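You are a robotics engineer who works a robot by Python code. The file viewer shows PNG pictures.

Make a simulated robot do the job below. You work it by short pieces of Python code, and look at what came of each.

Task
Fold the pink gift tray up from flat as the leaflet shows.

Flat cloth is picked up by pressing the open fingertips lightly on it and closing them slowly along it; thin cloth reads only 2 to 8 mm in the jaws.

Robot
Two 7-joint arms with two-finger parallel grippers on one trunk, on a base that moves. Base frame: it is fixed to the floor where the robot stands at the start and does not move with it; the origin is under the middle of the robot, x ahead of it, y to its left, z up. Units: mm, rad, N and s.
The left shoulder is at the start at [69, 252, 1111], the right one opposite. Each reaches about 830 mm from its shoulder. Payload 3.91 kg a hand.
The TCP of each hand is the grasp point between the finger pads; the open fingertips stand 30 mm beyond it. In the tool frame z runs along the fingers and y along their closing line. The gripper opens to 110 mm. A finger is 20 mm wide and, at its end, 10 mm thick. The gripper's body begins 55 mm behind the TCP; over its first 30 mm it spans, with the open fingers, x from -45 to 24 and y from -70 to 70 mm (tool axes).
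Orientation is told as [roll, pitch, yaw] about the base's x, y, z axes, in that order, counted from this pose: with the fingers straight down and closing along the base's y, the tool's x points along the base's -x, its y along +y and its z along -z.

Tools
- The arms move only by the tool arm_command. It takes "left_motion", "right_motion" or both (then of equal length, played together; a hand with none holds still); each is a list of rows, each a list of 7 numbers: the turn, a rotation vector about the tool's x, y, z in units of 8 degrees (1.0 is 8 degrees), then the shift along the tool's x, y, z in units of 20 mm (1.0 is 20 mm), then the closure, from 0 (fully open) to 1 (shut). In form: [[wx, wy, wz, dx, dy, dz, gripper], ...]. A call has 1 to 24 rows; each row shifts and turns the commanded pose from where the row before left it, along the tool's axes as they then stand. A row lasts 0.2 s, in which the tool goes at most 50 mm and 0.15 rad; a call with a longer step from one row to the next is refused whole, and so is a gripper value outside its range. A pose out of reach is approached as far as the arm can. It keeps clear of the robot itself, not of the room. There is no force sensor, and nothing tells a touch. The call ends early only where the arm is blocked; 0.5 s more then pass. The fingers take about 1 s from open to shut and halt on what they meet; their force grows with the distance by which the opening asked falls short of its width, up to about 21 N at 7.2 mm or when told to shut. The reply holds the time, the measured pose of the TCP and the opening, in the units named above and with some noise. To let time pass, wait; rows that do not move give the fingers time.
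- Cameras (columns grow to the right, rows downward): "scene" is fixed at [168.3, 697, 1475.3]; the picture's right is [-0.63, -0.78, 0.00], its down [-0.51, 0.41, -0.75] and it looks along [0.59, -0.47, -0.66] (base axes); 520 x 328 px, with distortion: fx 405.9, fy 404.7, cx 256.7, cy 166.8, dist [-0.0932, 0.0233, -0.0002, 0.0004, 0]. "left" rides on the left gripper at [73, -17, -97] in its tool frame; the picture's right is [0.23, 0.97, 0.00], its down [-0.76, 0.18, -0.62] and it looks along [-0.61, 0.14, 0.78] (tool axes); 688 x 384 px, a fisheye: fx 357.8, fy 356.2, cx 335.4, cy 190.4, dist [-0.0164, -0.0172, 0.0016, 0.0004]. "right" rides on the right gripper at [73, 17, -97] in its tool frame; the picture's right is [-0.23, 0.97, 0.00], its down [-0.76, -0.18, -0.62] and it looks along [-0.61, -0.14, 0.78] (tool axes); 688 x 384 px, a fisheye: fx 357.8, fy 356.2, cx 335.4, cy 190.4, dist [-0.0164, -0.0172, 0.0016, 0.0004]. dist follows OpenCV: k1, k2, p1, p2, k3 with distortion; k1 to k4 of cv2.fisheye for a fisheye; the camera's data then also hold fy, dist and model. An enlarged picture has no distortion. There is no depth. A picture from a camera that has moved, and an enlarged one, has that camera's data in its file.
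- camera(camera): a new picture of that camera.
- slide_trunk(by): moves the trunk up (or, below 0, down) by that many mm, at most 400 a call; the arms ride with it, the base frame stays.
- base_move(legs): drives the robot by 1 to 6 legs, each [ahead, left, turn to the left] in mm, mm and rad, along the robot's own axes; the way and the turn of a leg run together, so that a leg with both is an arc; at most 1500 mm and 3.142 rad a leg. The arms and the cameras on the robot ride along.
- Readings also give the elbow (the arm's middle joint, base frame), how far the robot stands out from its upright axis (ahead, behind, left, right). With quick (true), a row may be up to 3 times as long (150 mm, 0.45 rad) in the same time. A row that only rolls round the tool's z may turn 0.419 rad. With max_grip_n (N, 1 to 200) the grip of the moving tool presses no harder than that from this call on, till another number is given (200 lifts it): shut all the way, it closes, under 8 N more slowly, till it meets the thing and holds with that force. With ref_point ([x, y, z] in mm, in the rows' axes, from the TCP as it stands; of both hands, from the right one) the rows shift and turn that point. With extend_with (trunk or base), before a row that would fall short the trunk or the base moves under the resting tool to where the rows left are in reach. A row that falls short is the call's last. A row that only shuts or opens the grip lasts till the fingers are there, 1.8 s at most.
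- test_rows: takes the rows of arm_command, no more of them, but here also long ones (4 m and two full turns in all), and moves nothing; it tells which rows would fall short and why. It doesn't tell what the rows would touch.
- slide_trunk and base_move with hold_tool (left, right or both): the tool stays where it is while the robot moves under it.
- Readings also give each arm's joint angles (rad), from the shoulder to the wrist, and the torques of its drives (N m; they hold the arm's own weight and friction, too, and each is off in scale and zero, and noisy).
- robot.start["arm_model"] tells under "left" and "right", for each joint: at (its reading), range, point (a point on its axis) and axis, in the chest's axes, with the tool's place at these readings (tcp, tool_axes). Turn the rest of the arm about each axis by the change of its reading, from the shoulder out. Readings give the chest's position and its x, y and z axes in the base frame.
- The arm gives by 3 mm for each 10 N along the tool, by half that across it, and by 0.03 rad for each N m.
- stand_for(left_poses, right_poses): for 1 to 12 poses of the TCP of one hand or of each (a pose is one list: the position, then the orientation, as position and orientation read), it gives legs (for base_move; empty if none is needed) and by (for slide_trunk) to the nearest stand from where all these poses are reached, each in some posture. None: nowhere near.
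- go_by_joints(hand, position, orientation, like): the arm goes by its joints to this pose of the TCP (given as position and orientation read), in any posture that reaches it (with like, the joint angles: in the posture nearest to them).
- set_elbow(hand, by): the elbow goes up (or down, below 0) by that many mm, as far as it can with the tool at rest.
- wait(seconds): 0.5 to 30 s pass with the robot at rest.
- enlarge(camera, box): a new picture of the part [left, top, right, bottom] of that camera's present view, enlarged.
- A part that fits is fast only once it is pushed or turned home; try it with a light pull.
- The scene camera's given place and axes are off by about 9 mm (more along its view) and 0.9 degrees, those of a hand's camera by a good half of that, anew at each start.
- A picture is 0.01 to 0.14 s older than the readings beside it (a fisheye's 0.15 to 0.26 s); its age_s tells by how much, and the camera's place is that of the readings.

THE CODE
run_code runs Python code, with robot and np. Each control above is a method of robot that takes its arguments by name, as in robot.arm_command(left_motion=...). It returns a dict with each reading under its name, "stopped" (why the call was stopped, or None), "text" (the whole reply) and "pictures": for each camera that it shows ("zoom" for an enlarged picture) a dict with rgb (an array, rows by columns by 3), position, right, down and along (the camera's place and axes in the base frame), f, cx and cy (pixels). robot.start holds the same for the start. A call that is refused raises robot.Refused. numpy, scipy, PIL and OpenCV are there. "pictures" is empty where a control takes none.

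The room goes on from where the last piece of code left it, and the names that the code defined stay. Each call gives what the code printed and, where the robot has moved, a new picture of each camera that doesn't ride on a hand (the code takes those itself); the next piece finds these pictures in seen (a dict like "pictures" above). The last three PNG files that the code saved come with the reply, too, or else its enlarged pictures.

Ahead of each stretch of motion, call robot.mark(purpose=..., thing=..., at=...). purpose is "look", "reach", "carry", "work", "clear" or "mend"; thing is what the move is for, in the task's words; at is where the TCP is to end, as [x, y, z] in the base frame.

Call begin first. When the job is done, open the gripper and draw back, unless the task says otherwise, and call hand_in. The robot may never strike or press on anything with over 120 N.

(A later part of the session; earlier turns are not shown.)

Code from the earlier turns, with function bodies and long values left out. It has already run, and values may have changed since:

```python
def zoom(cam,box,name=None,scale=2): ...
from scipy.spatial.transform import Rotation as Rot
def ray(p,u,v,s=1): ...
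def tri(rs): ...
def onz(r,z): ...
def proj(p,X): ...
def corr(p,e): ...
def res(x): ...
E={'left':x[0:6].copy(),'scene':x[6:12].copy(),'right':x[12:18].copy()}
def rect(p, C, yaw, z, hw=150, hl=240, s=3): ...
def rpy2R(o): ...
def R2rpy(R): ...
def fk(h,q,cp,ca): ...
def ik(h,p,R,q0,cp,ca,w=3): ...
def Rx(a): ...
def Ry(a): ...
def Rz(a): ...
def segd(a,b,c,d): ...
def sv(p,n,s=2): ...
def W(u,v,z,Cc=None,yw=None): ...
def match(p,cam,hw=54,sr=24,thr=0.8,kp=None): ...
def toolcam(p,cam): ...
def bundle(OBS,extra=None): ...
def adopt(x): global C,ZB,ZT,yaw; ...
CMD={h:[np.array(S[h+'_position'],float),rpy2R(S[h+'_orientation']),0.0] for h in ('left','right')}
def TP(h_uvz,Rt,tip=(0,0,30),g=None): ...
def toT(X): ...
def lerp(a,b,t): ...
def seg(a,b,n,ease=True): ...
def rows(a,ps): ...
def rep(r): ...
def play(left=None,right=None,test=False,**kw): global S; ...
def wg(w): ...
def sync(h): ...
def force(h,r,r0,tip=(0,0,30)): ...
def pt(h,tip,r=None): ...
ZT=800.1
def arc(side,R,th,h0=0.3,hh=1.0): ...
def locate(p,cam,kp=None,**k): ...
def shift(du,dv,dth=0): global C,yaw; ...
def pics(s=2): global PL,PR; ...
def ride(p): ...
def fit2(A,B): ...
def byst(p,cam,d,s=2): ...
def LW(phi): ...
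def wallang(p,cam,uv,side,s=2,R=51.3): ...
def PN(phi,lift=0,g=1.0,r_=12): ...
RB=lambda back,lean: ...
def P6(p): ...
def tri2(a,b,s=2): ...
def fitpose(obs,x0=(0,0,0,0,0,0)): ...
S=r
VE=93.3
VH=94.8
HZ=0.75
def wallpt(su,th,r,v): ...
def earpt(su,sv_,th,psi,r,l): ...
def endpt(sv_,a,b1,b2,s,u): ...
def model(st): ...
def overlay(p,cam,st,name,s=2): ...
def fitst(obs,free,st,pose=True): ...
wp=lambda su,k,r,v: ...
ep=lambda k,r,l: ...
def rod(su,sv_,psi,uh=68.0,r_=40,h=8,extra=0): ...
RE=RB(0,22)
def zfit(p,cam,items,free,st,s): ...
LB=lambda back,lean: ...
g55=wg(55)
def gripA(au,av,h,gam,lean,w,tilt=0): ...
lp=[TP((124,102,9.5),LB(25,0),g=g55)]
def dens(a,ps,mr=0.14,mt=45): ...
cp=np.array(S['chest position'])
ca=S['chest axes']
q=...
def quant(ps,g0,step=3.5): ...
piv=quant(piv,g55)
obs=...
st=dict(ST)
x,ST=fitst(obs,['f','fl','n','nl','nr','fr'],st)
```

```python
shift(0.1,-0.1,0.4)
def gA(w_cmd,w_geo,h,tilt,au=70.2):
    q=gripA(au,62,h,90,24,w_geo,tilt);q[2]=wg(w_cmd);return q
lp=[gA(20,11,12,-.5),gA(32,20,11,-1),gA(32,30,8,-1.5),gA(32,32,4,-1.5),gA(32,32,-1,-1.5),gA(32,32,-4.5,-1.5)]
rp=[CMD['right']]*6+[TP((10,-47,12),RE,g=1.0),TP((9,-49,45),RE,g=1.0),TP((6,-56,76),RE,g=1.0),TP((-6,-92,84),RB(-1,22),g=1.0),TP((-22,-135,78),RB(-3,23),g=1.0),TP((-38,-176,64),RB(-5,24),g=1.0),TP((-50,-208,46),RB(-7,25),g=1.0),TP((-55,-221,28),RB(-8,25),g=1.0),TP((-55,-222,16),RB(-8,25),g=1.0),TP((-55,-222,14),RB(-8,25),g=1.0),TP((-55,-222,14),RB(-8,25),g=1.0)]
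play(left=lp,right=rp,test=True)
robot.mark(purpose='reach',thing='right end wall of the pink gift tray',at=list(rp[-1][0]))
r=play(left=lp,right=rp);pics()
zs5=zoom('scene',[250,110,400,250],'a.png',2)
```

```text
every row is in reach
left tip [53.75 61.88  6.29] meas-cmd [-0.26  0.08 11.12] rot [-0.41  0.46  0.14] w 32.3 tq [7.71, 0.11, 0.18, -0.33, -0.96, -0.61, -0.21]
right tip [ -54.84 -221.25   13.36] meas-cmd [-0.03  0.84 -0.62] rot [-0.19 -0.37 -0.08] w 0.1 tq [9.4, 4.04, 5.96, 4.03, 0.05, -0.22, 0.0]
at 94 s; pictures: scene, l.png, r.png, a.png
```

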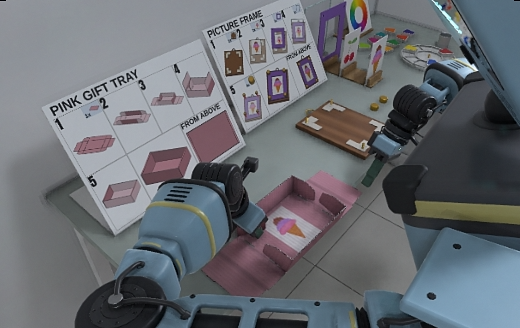

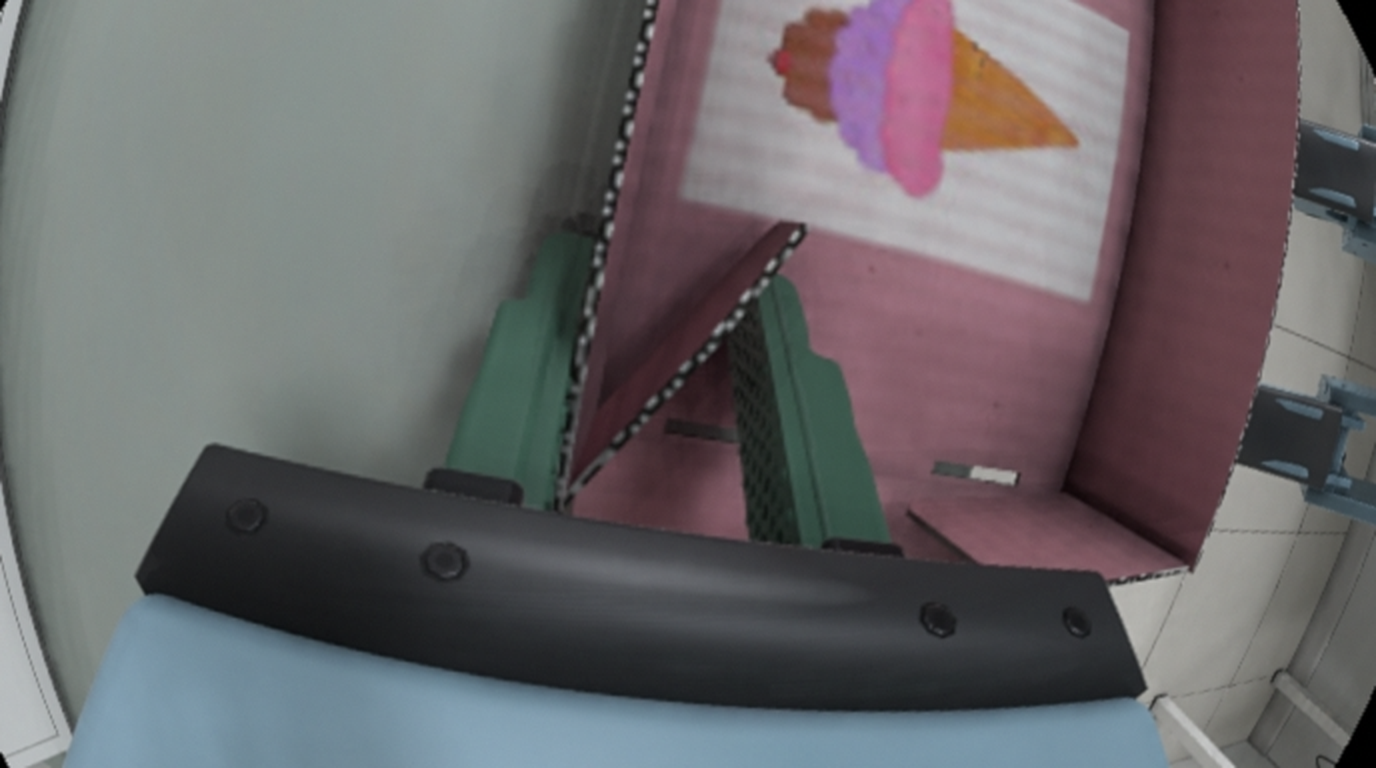

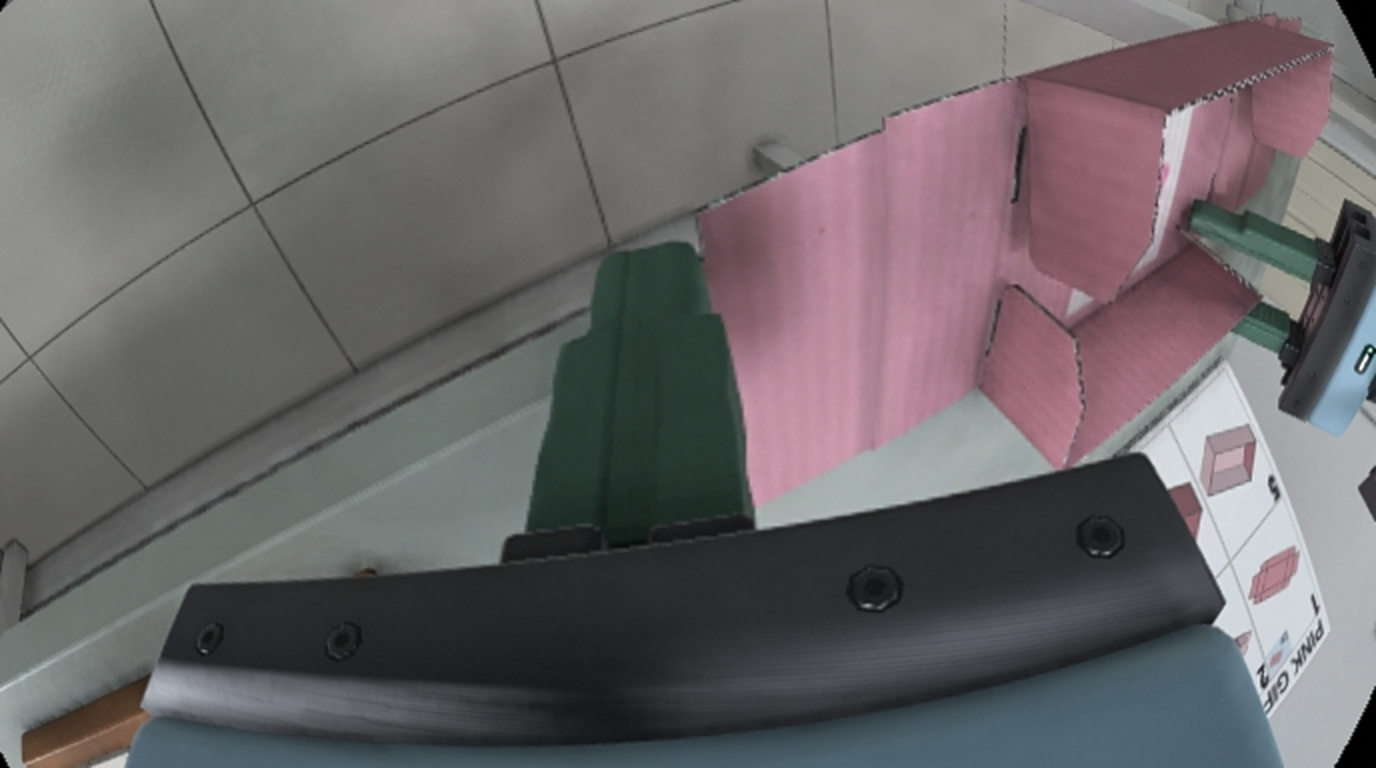

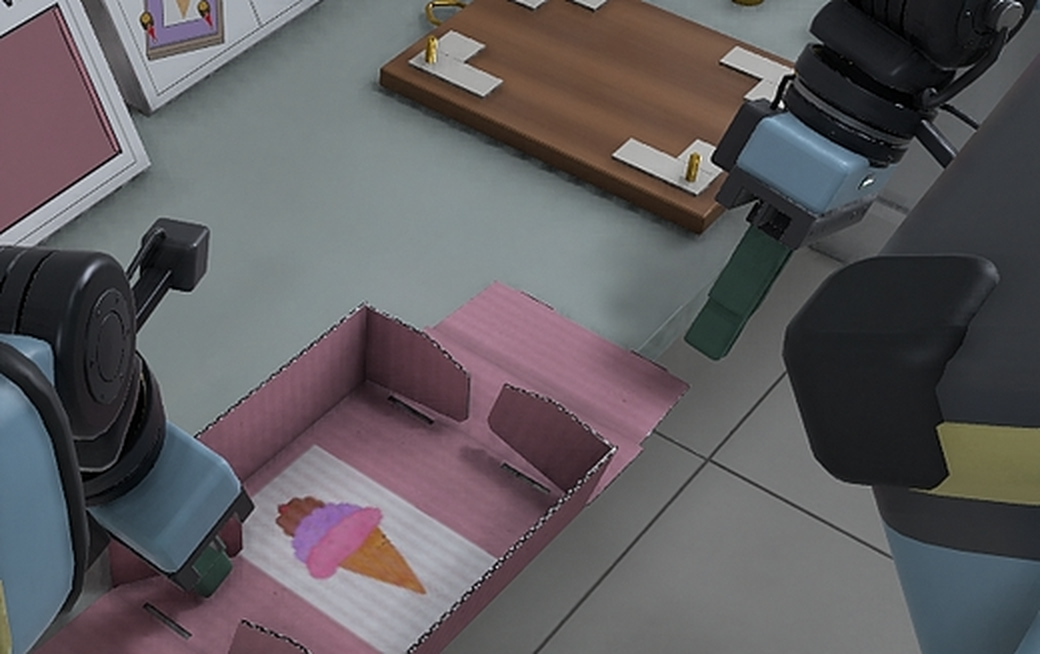

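```python
obs=[(PR,'right',(-60.8,-203.3),(698,213)),(PR,'right',(-66,-147.8),(884,119)),(PR,'right',(66,-147.8),(874,451)),(PR,'right',wp(-1,'n',51.3,-VE),(1166,111)),(PR,'right',wp(1,'f',51.3,-VE),(1064,467)),(PR,'right',ep('nr',34,62),(1112,303)),(PR,'right',ep('fr',34,62),(1076,336)),(PR,'right',ep('fr',6,62),(1015,287)),
(PL,'left',(55.9,39.7),(681,197)),(PL,'left',(-55.9,39.7),(1088,301)),(PL,'left',(-55.9,-39.7),(1130,33)),(PL,'left',(-49.5,91),(1018,477)),(PL,'left',wp(-1,'n',51.3,VE),(1192,570)),(PL,'left',ep('fl',34,62),(803,226))]
st=dict(ST);st['fl']=145;x,ST=fitst(obs,['f','fl','n','nr','fr'],st)
PRc=corr(PR,E['right']);zc=corr(zs5,E['scene'])
print('table edge',toT(onz(ray(PRc,540,397,2),ZT)),'board',toT(onz(ray(zc,700,235,2),ZT)),'peg',toT(onz(ray(zc,693,180,2),ZT+18)),toT(onz(ray(zc,693,153,2),ZT+36)))
print(wallang(PL,'left',(640,60),1))
def flap_pt(a,b,d,off=0.75):
    "(y,h) of the outer face of the flap, d from the spine; a = wall angle, b = fold at the spine"
    X=endpt(1,a,b/2,b/2,57.8+d,0);t=np.radians(a+b)
    return X[1]+off*np.sin(t),X[2]-off*np.cos(t)
def EP(sv_,u,yh,lam,tip,w,tilt=0,dz=0):
    "end-wall pose; tip given for the right hand (+y inward), mirrored for the left"
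    R=Ry(tilt)@Rx(-sv_*lam);t=(tip[0],-sv_*tip[1],tip[2])
    return TP((u,sv_*yh[0],yh[1]+dz),R,t,wg(w))
def raise_path(sv_,dz,tl=-8):
    ps=[EP(sv_,-54,(212,4),25,(0,10,30),0,tl,dz),EP(sv_,-54,(209,-7),25,(0,10,30),0,tl,dz),EP(sv_,-54,(203,-14),25,(0,10,30),0,tl,dz)]
    for a,lam,u in ((0,25,-54),(4,26,-54),(10,28,-54),(17,31,-53),(23,35,-50)):
        ps.append(EP(sv_,u,flap_pt(a,a,50.7),lam,(0,10,16),0,tl,dz))
    for a,b,d,u,tl_ in ((29,29,36,-45,-7),(39,34,33,-38,-6),(50,34,26,-30,-4),(62,31,19,-21,-3),(74,27,14,-12,-1),(84,25,12,-4,0),(90,25,12,0,0),(90,25,12,0,0),(90,25,12,0,0)):
        ps.append(EP(sv_,u,flap_pt(a,b,d),38,(0,10,30),0,tl_,dz))
    return ps
rp=raise_path(-1,1.0)
for q in rp: print(toT(q[0]+q[1]@np.array([0,10,30])),toT(q[0]+q[1]@np.array([-45,-70,-55])))
play(right=rp,test=True)
```

```text
pose [-1.06 -0.08  0.46] {'f': 86.4, 'fl': 148.1, 'n': 77.8, 'nr': 86.3, 'fr': 84.9} rms px 2.18
table edge [ -29.   -252.39    0.  ] board [  -0.04 -314.62    0.  ] peg [  19.75 -333.74   18.  ] [  23.01 -333.13   36.  ]
(87.7, array([68.39, 22.81, 52.01]))
[ -54. -212.    5.] [ -15.45 -320.43   54.07]
[ -54. -209.   -6.] [ -15.45 -317.43   43.07]
[ -54. -203.  -13.] [ -15.45 -311.43   36.07]
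[ -52.23 -197.38  -11.56] [ -13.69 -305.81   37.5 ]
[ -52.25 -196.62   -0.2 ] [ -13.44 -305.78   46.99]
[ -52.28 -192.96   16.59] [ -12.94 -303.5    59.98]
[ -51.33 -185.06   35.16] [ -11.17 -297.41   72.77]
[ -48.4  -175.27   49.77] [  -7.15 -289.56   79.54]
[ -45.   -164.35   60.88] [  -2.5  -279.72   83.96]
[ -38.   -149.04   70.42] [   4.9  -264.41   92.76]
[ -30.   -134.21   72.55] [  13.65 -249.58   93.37]
[ -21.   -120.48   72.25] [  23.01 -235.85   92.3 ]
[ -12.   -107.68   71.38] [  32.68 -223.06   89.89]
[ -4.   -96.6   70.82] [  41.   -211.97   88.55]
[  0.   -89.37  70.63] [  45.   -204.74   88.36]
[  0.   -89.37  70.63] [  45.   -204.74   88.36]
[  0.   -89.37  70.63] [  45.   -204.74   88.36]
every row is in reach
at 94 s; pictures: scene
```

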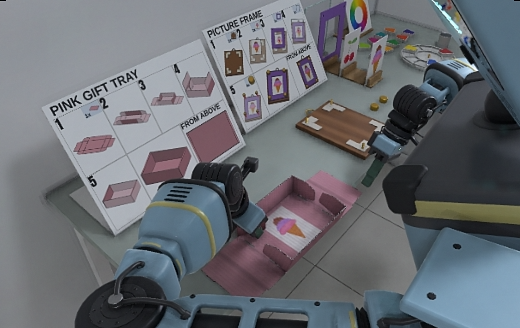

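```python
shift(-0.5,0,0.3)
rp=raise_path(-1,1.0)
robot.mark(purpose='work',thing='right end wall of the pink gift tray',at=list(rp[-1][0]))
r=play(right=rp);pics();print(pt('right',(0,10,30)))
zs5=zoom('scene',[250,130,380,250],'a.png',2)
```

```text
left tip [54.76 61.47  6.29] meas-cmd [-0.08 -0.05 11.12] rot [-0.41  0.46  0.14] w 32.3 tq [8.09, 0.06, 0.32, -0.41, -0.84, -0.79, -0.22]
right tip [ -0.89 -95.67  62.84] meas-cmd [-0.94  1.61 -1.61] rot [-0.07  0.   -0.18] w 0.1 tq [14.05, 0.89, 8.31, 2.08, 0.06, -0.92, -0.07]
[ -0.86 -87.78  68.98]
at 97 s; pictures: scene, l.png, r.png, a.png
```

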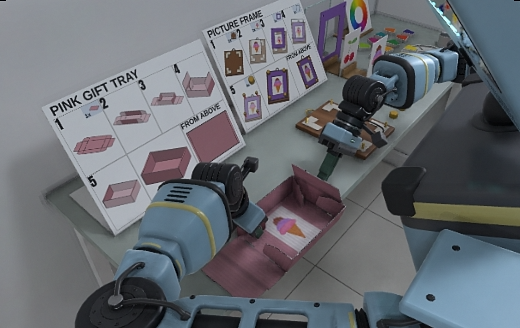

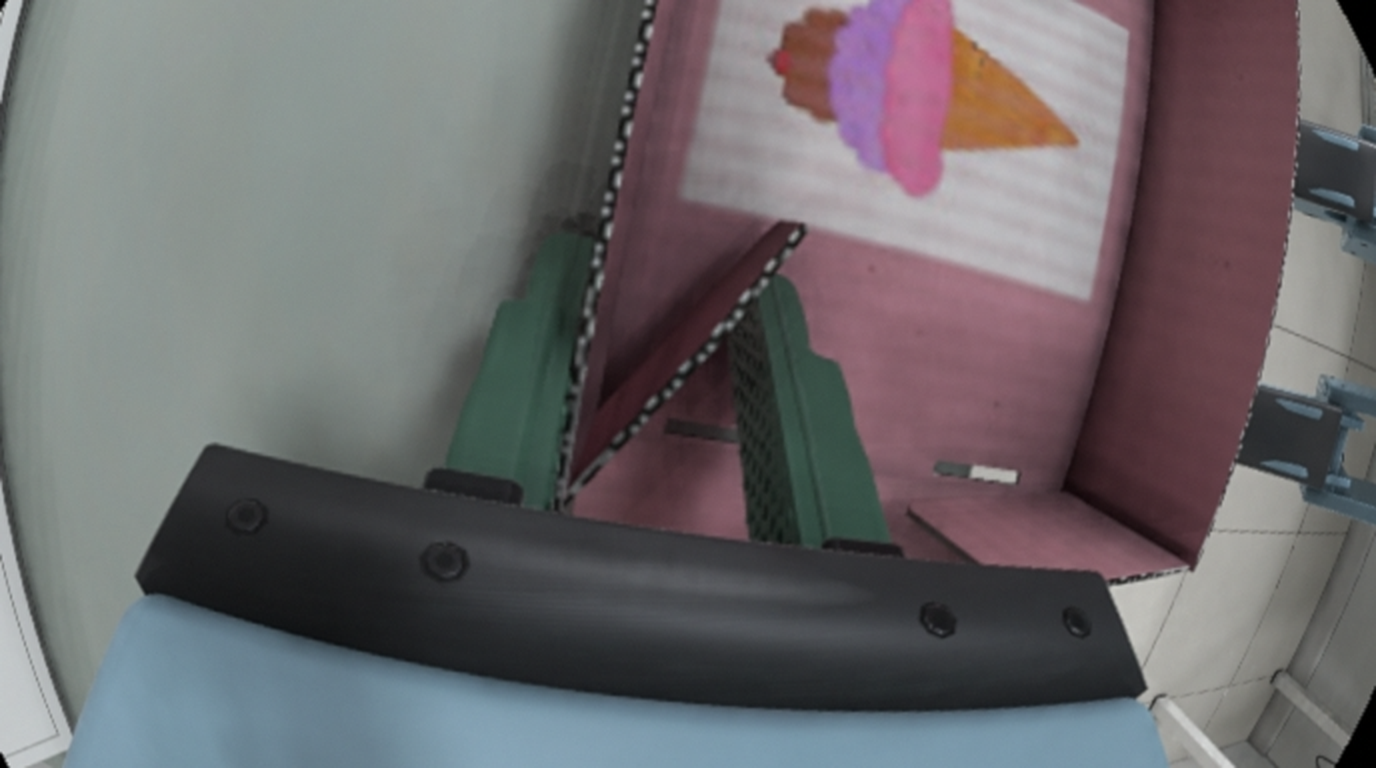

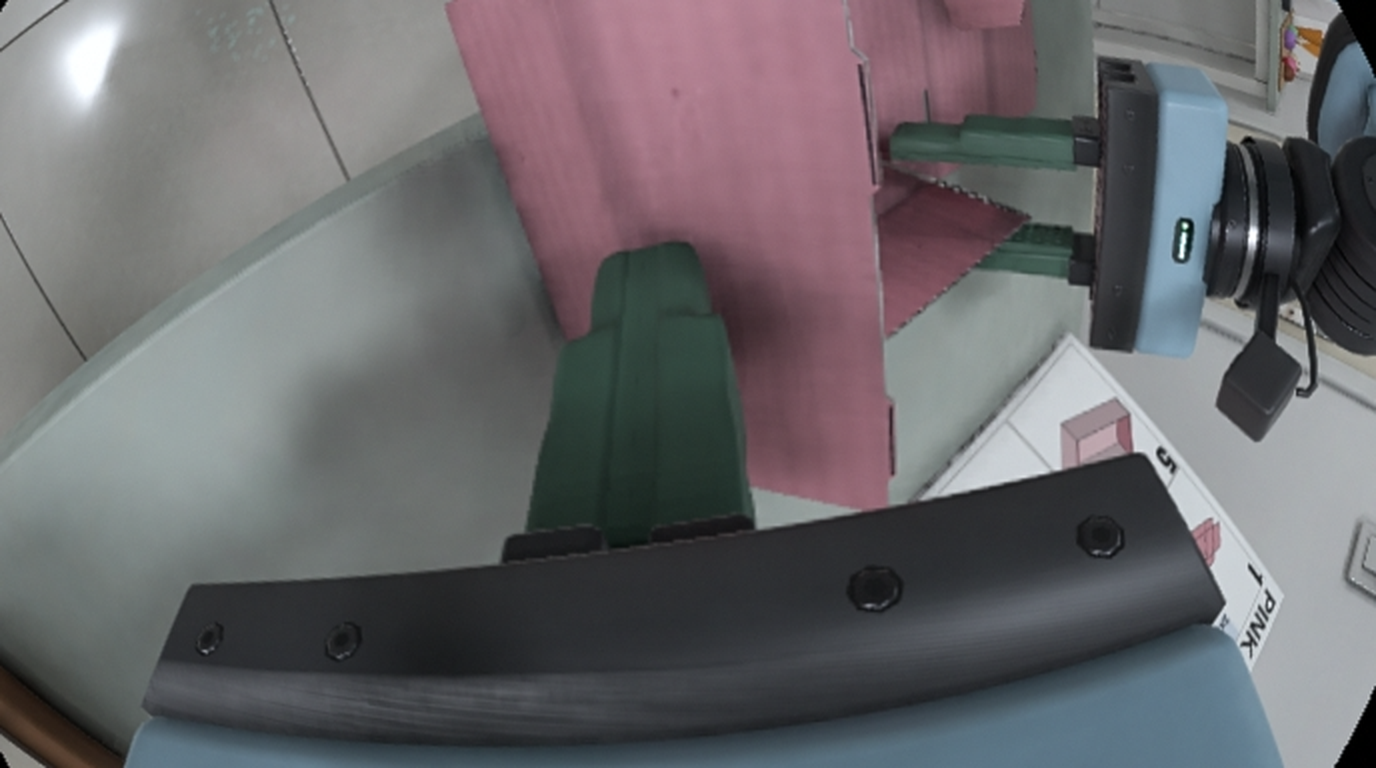

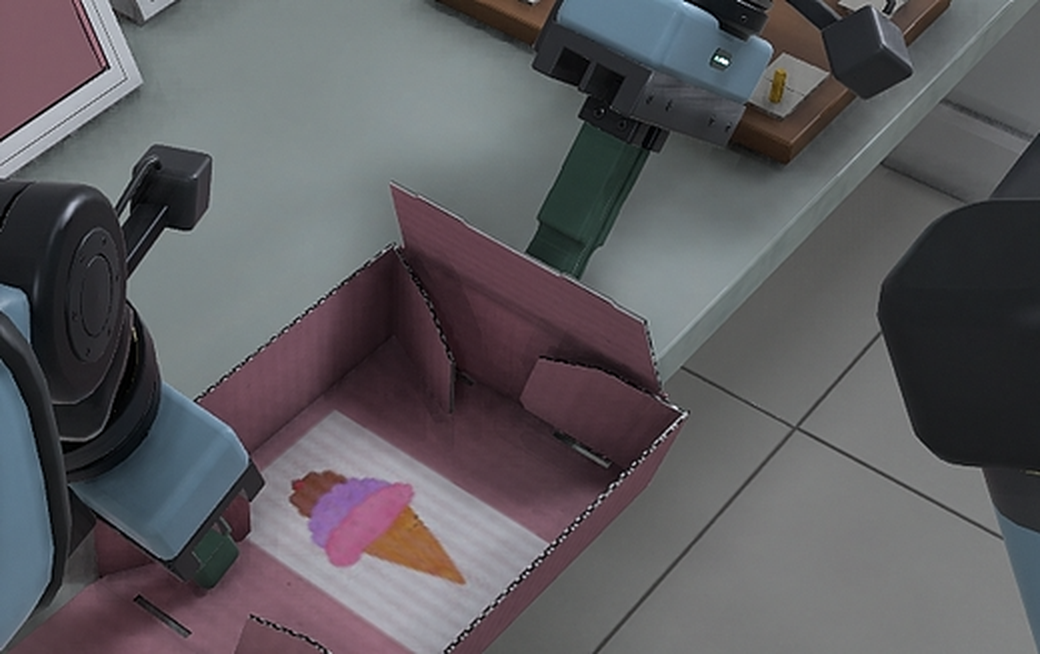

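```python
en=lambda k,s_,u:(lambda s:endpt(1 if k=='l' else -1,s[k+'a'],s[k+'b']/2,s[k+'b']/2,s_,u))
st=dict(ST);st.update(ra=88,rb=25,fr=110)
items=[((55.9,-39.7),(334,410)),(wp(1,'f',51.3,-VE),(394,244)),(wp(-1,'n',51.3,-VE),(686,412)),(ep('fr',34,62),(453,362)),(ep('fr',6,62),(451,411)),(ep('nr',34,62),(540,358)),(ep('nr',6,62),(523,404)),(en('r',108.5,60.8),(391,183)),(en('r',108.5,-60.8),(648,322)),((49.5,91),(136,597)),((21.3,91),(190,633)),((-49.5,-91),(611,466)),((66,-94),(393,337))]
x=zfit(zs5,'scene',items,['f','n','fr','nr','ra','rb'],st,2)
obs=[(PR,'right',en('r',108.5,60.8),(886,511)),(PR,'right',en('r',0,-66),(447,3)),(PR,'right',en('r',108.5,-22),(878,195)),(PR,'right',en('r',108.5,-47.5),(852,50)),(PR,'right',wp(1,'f',51.3,VE),(1030,215))]
x,st2=fitst(obs,['ra','rb'],st,pose=False)
z=zoom('scene',[290,150,345,195],'a.png',2)
```

```text
pose [-1.73 -0.63  0.24] {'f': 84.5, 'n': 79.4, 'fr': 119.0, 'nr': 99.3, 'ra': 85.8, 'rb': 31.1} rms 0.9
pose [ 0. -0.  0.] {'ra': 90.2, 'rb': 20.4} rms px 1.82
at 97 s; pictures: a.png
```

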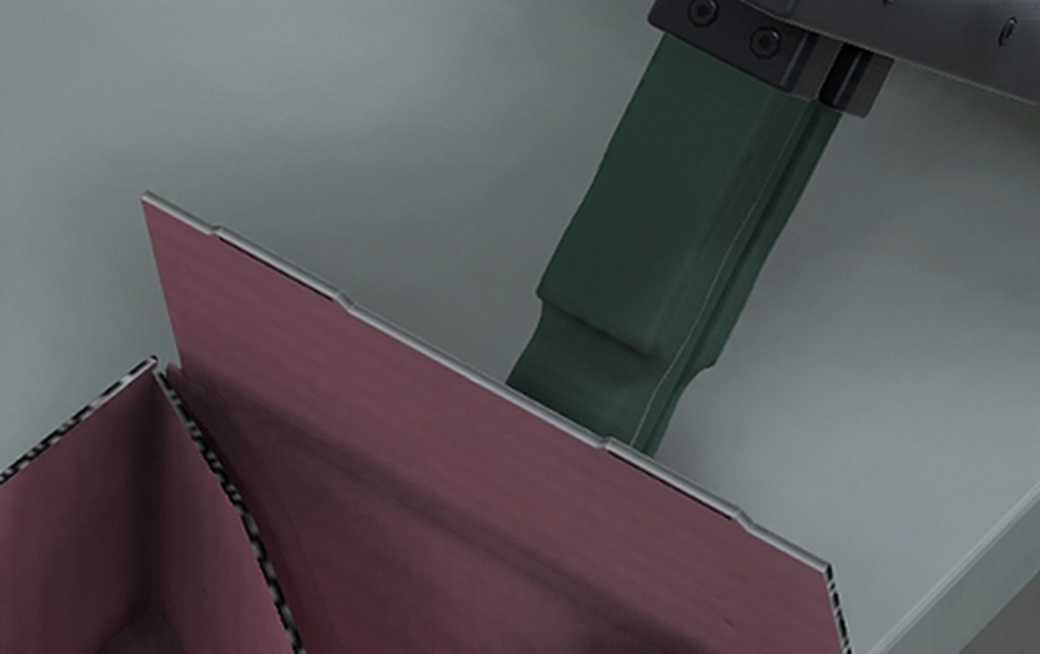

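```python
def wall_y(a,h): return VH+0.75/np.sin(np.radians(a))+(h-HZ)/np.tan(np.radians(a))
def stage(sv_,a,b,kind,d,lam,w=None,dy=0,dz=0,u=0):
    y,h=flap_pt(a,b,d);l=np.radians(lam)
    if w is None:
        w=40.
        for _ in range(20): w=(wall_y(a,h-w*np.sin(l))-y)/np.cos(l)
    return EP(sv_,u,(y+dy,h),lam,(0,w/2+(10 if kind=='K' else 0),30),w,0,dz)
def lagjaw(ps,g0):
    gs=[g0]+[q[2] for q in ps];ps=list(ps)+[ps[-1]]
    return [[q[0],q[1],g] for q,g in zip(ps,gs)]
S2A=[(88,28,'K',18,38,8),(87,33,'K',26,38,19),(86,40,'K',34,37,30),(85,49,'K',40,36,41),(84,60,'K',42,35,50),(84,72,'P',32,34,50),(84,84,'P',32,32,46),(84,95,'P',32,30,None)]
rp=[stage(-1,*s_,dy=1,dz=1.5) for s_ in S2A]
for q in rp:
    w=(1-q[2])*110;print(round(w,1),toT(q[0]+q[1]@np.array([0,w/2,30])),toT(q[0]+q[1]@np.array([0,-w/2,30])))
rp=lagjaw(rp,1.0);rp+=[rp[-1]]
play(right=rp,test=True)
robot.mark(purpose='work',thing='right end flap of the pink gift tray',at=list(rp[-1][0]))
r=play(right=rp);pics();w=r['right_grip_width'];print(pt('right',(0,w/2,30)),pt('right',(0,-w/2,30)))
zs5=zoom('scene',[265,145,365,235],'a.png',2)
```

```text
8.0 [ -0.   -97.32  70.26] [  -0.   -103.62   65.34]
19.0 [  0.   -92.98  76.58] [   0.   -107.96   64.88]
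30.0 [  0.   -86.78  81.66] [  -0.   -110.74   63.61]
41.0 [  0.   -79.66  82.99] [   0.   -112.83   58.89]
50.0 [ -0.   -74.04  78.9 ] [  -0.   -115.     50.22]
50.0 [  0.   -70.01  72.82] [   0.   -111.46   44.86]
46.0 [ -0.   -67.37  66.23] [  -0.   -106.38   41.85]
39.7 [ -0.   -66.18  59.86] [   0.   -100.53   40.03]
every row is in reach
left tip [54.76 61.47  6.29] meas-cmd [-0.08 -0.05 11.12] rot [-0.41  0.46  0.14] w 32.0 tq [7.78, 0.37, -0.08, -0.24, -0.98, -0.66, -0.17]
right tip [  1.05 -82.4   49.67] meas-cmd [ 0.84  0.86 -0.33] rot [ 0.19 -0.34 -0.18] w 39.8 tq [14.52, 0.91, 7.13, 2.53, 0.13, 0.0, -0.11]
[  1.04 -65.2   59.68] [  1.05 -99.6   39.66]
at 100 s; pictures: scene, l.png, r.png, a.png
```

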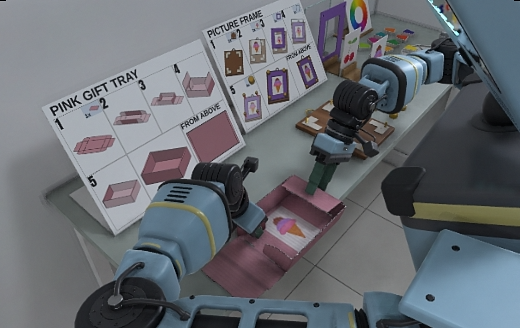

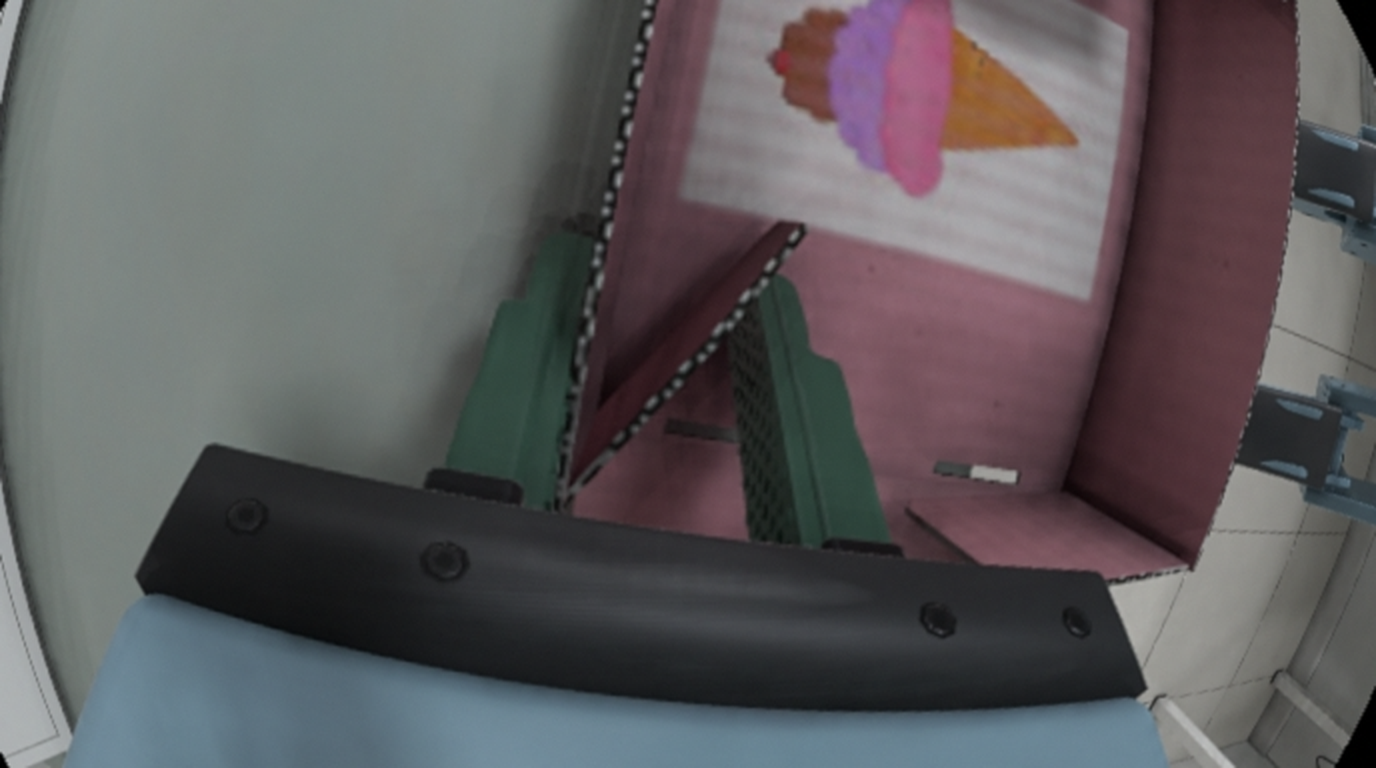

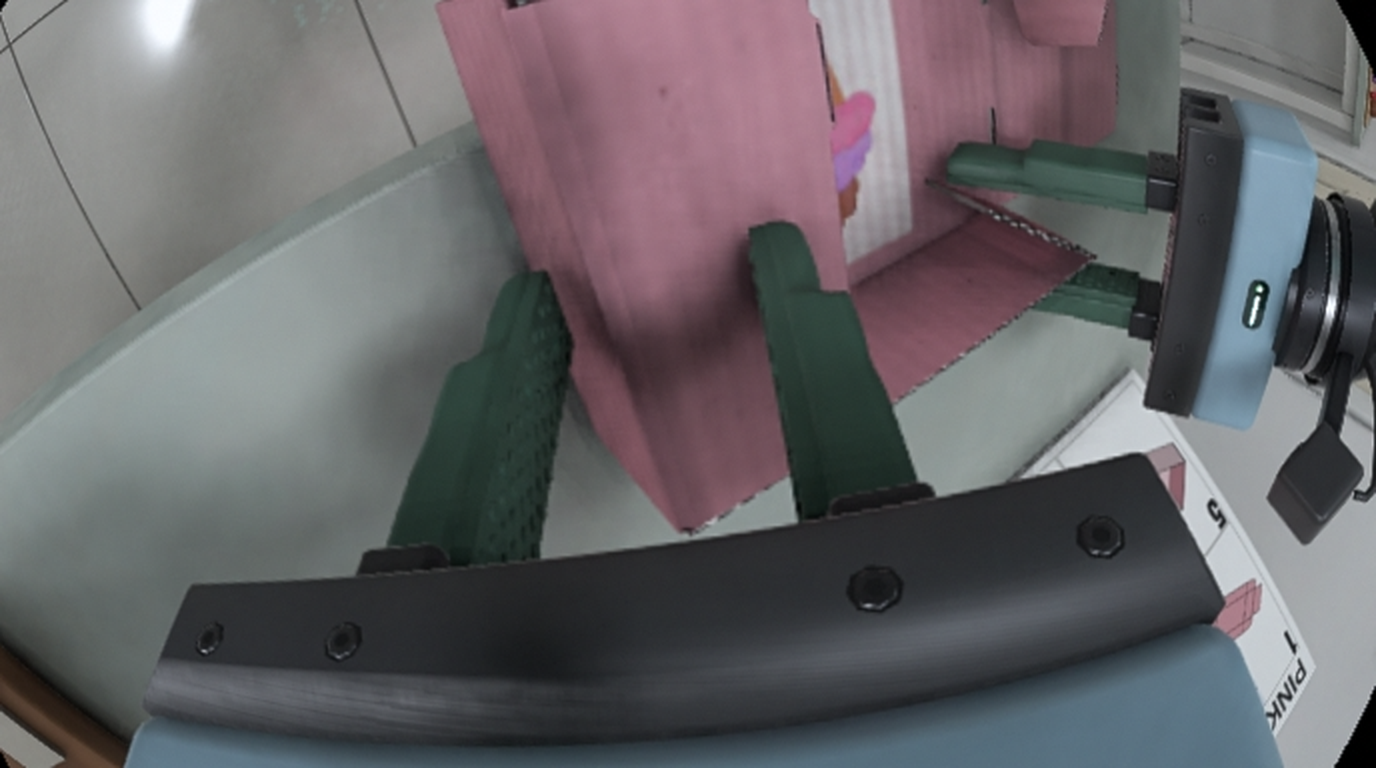

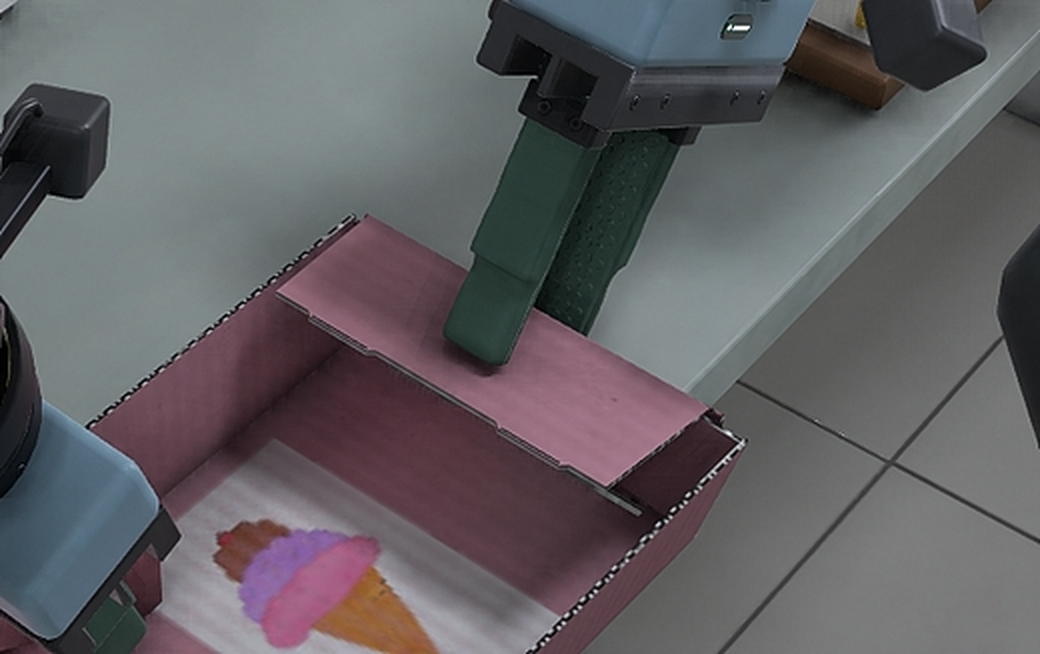

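```python
S2B=[(84.5,105,'P',32,26),(85,116,'P',32,22),(85,127,'P',32,17),(85,138,'P',32,12),(86,149,'P',33,7),(86,159,'P',34,3),(87,168,'P',35,1)]
rp=[stage(-1,*s_,dy=1,dz=0.5) for s_ in S2B]
for q in rp:
    w=(1-q[2])*110;print(round(w,1),toT(q[0]+q[1]@np.array([0,w/2,30])),toT(q[0]+q[1]@np.array([0,-w/2,30])))
rp=quant(lagjaw(rp,CMD['right'][2]),CMD['right'][2],3.0);rp+=[rp[-1]]
print([round((1-q[2])*110,1) for q in rp])
r=play(right=rp);pics();w=r['right_grip_width'];print(pt('right',(0,w/2,30)),pt('right',(0,-w/2,30)))
zs5=zoom('scene',[265,145,365,235],'a.png',2)
```

```text
38.1 [ -0.   -65.68  52.74] [ -0.   -99.9   36.05]
35.5 [ -0.   -66.44  46.17] [ -0.   -99.32  32.89]
31.7 [  0.   -68.79  40.23] [  0.   -99.15  30.95]
27.4 [ -0.   -72.19  34.88] [ -0.   -99.    29.18]
23.0 [ -0.   -75.43  29.12] [ -0.   -98.3   26.31]
18.4 [ -0.   -79.8   24.83] [  0.   -98.13  23.86]
13.5 [  0.   -84.05  21.31] [ -0.   -97.59  21.08]
[np.float64(39.7), np.float64(39.7), np.float64(35.5), np.float64(31.7), np.float64(27.4), np.float64(23.0), np.float64(18.4), np.float64(13.5), np.float64(13.5)]
left tip [54.64 61.47  6.3 ] meas-cmd [-0.28 -0.02 11.12] rot [-0.47  0.3   0.15] w 32.1 tq [7.89, 1.46, 0.18, 0.34, -0.9, -0.81, -0.16]
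right tip [ -0.9  -88.72  26.61] meas-cmd [-1.26  2.06  5.41] rot [ 0.09 -0.69 -0.01] w 16.7 tq [11.23, 0.33, 2.7, 2.15, 0.23, 0.51, -0.05]
[ -0.9  -80.37  26.77] [ -0.9  -97.06  26.45]
at 104 s; pictures: scene, l.png, r.png, a.png
```

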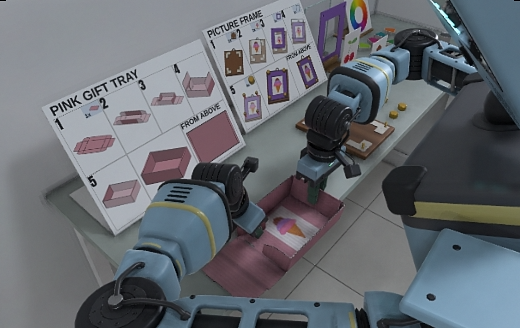

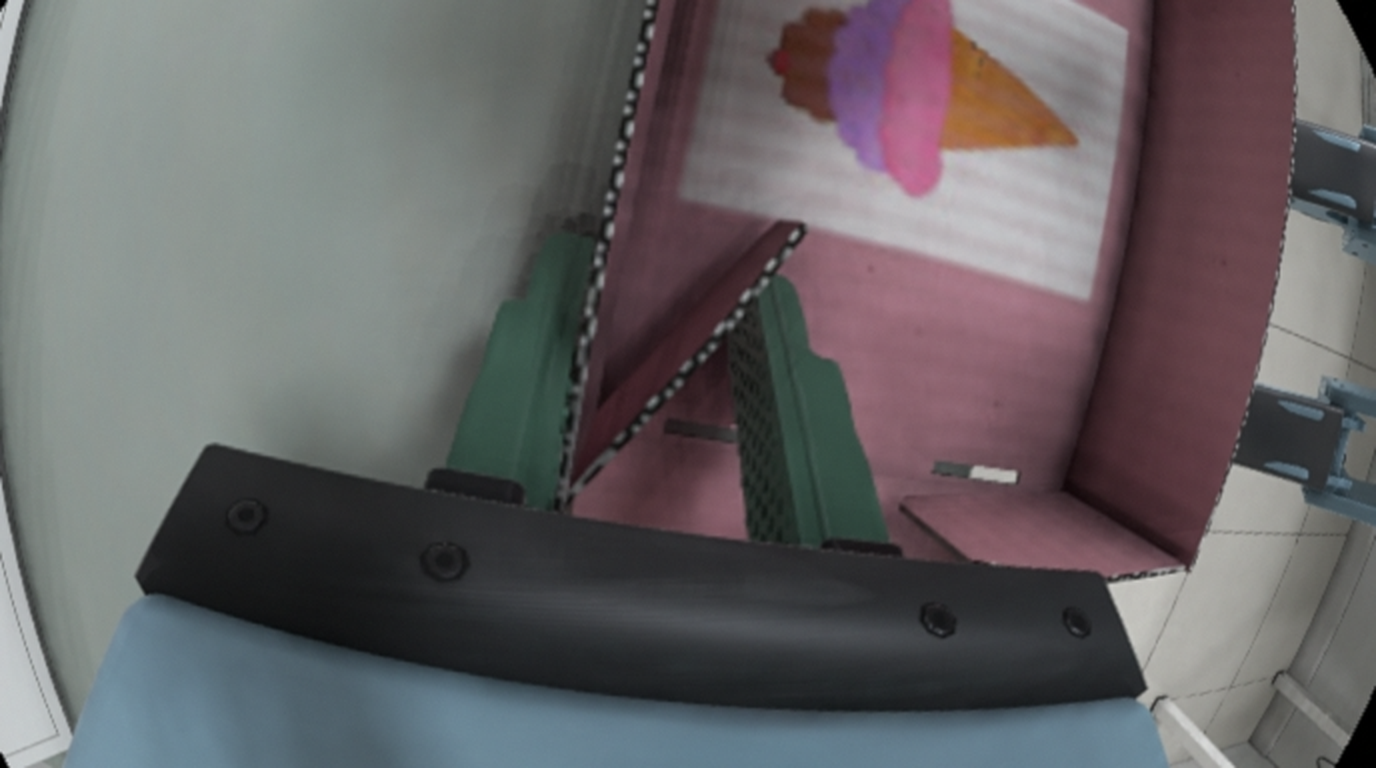

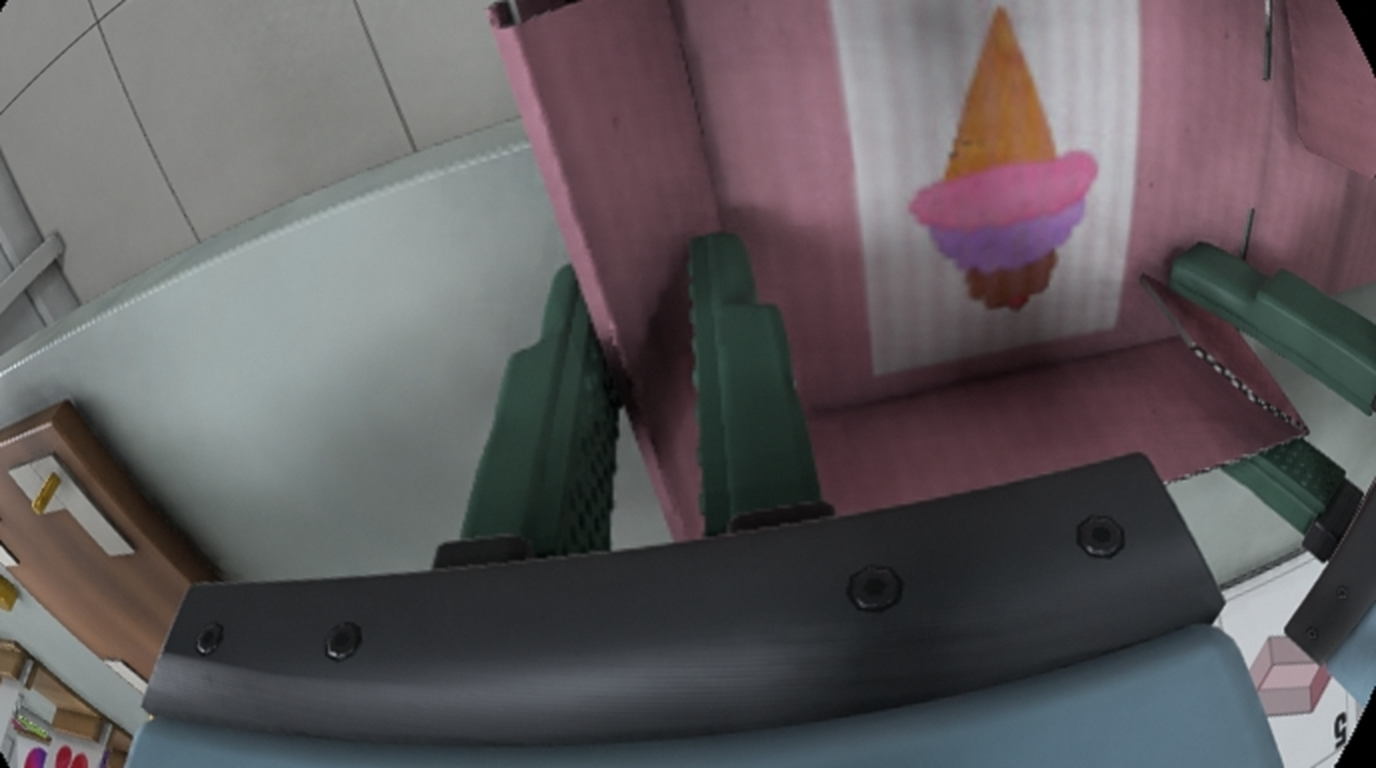

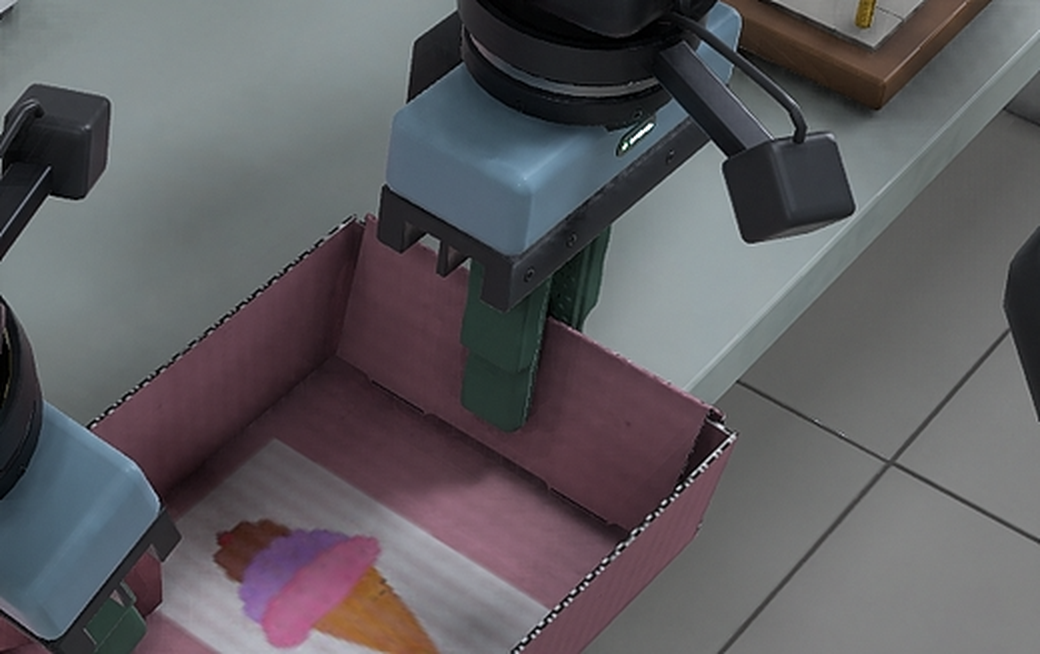

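```python
z=zoom('right',[225,0,365,110],'a.png',2)
z8=zoom('scene',[310,185,345,225],'b.png',2)
z9=zoom('scene',[290,168,325,205],'c.png',2)
st=dict(ST);st.update(ra=86,rb=160)
items=[((55.9,-39.7),(275,439)),(wp(1,'f',51.3,-VE),(353,215)),(wp(-1,'n',51.3,-VE),(737,434)),(en('r',108.5,60.8),(339,356)),(en('r',108.5,-47.5),(617,524)),(en('r',108.5,-22),(549,487)),(en('r',108.5,47.5),(371,378)),(en('r',57.8,-64),(705,409)),(en('r',53,-66),(723,419)),((-66,-94.8),(697,535))]
x=zfit(zs5,'scene',items,['f','n','ra','rb'],st,2)
```

```text
pose [-1.66 -0.87  0.35] {'f': 85.1, 'n': 82.3, 'ra': 88.6, 'rb': 166.4} rms 1.26
at 104 s; pictures: a.png, b.png, c.png
```

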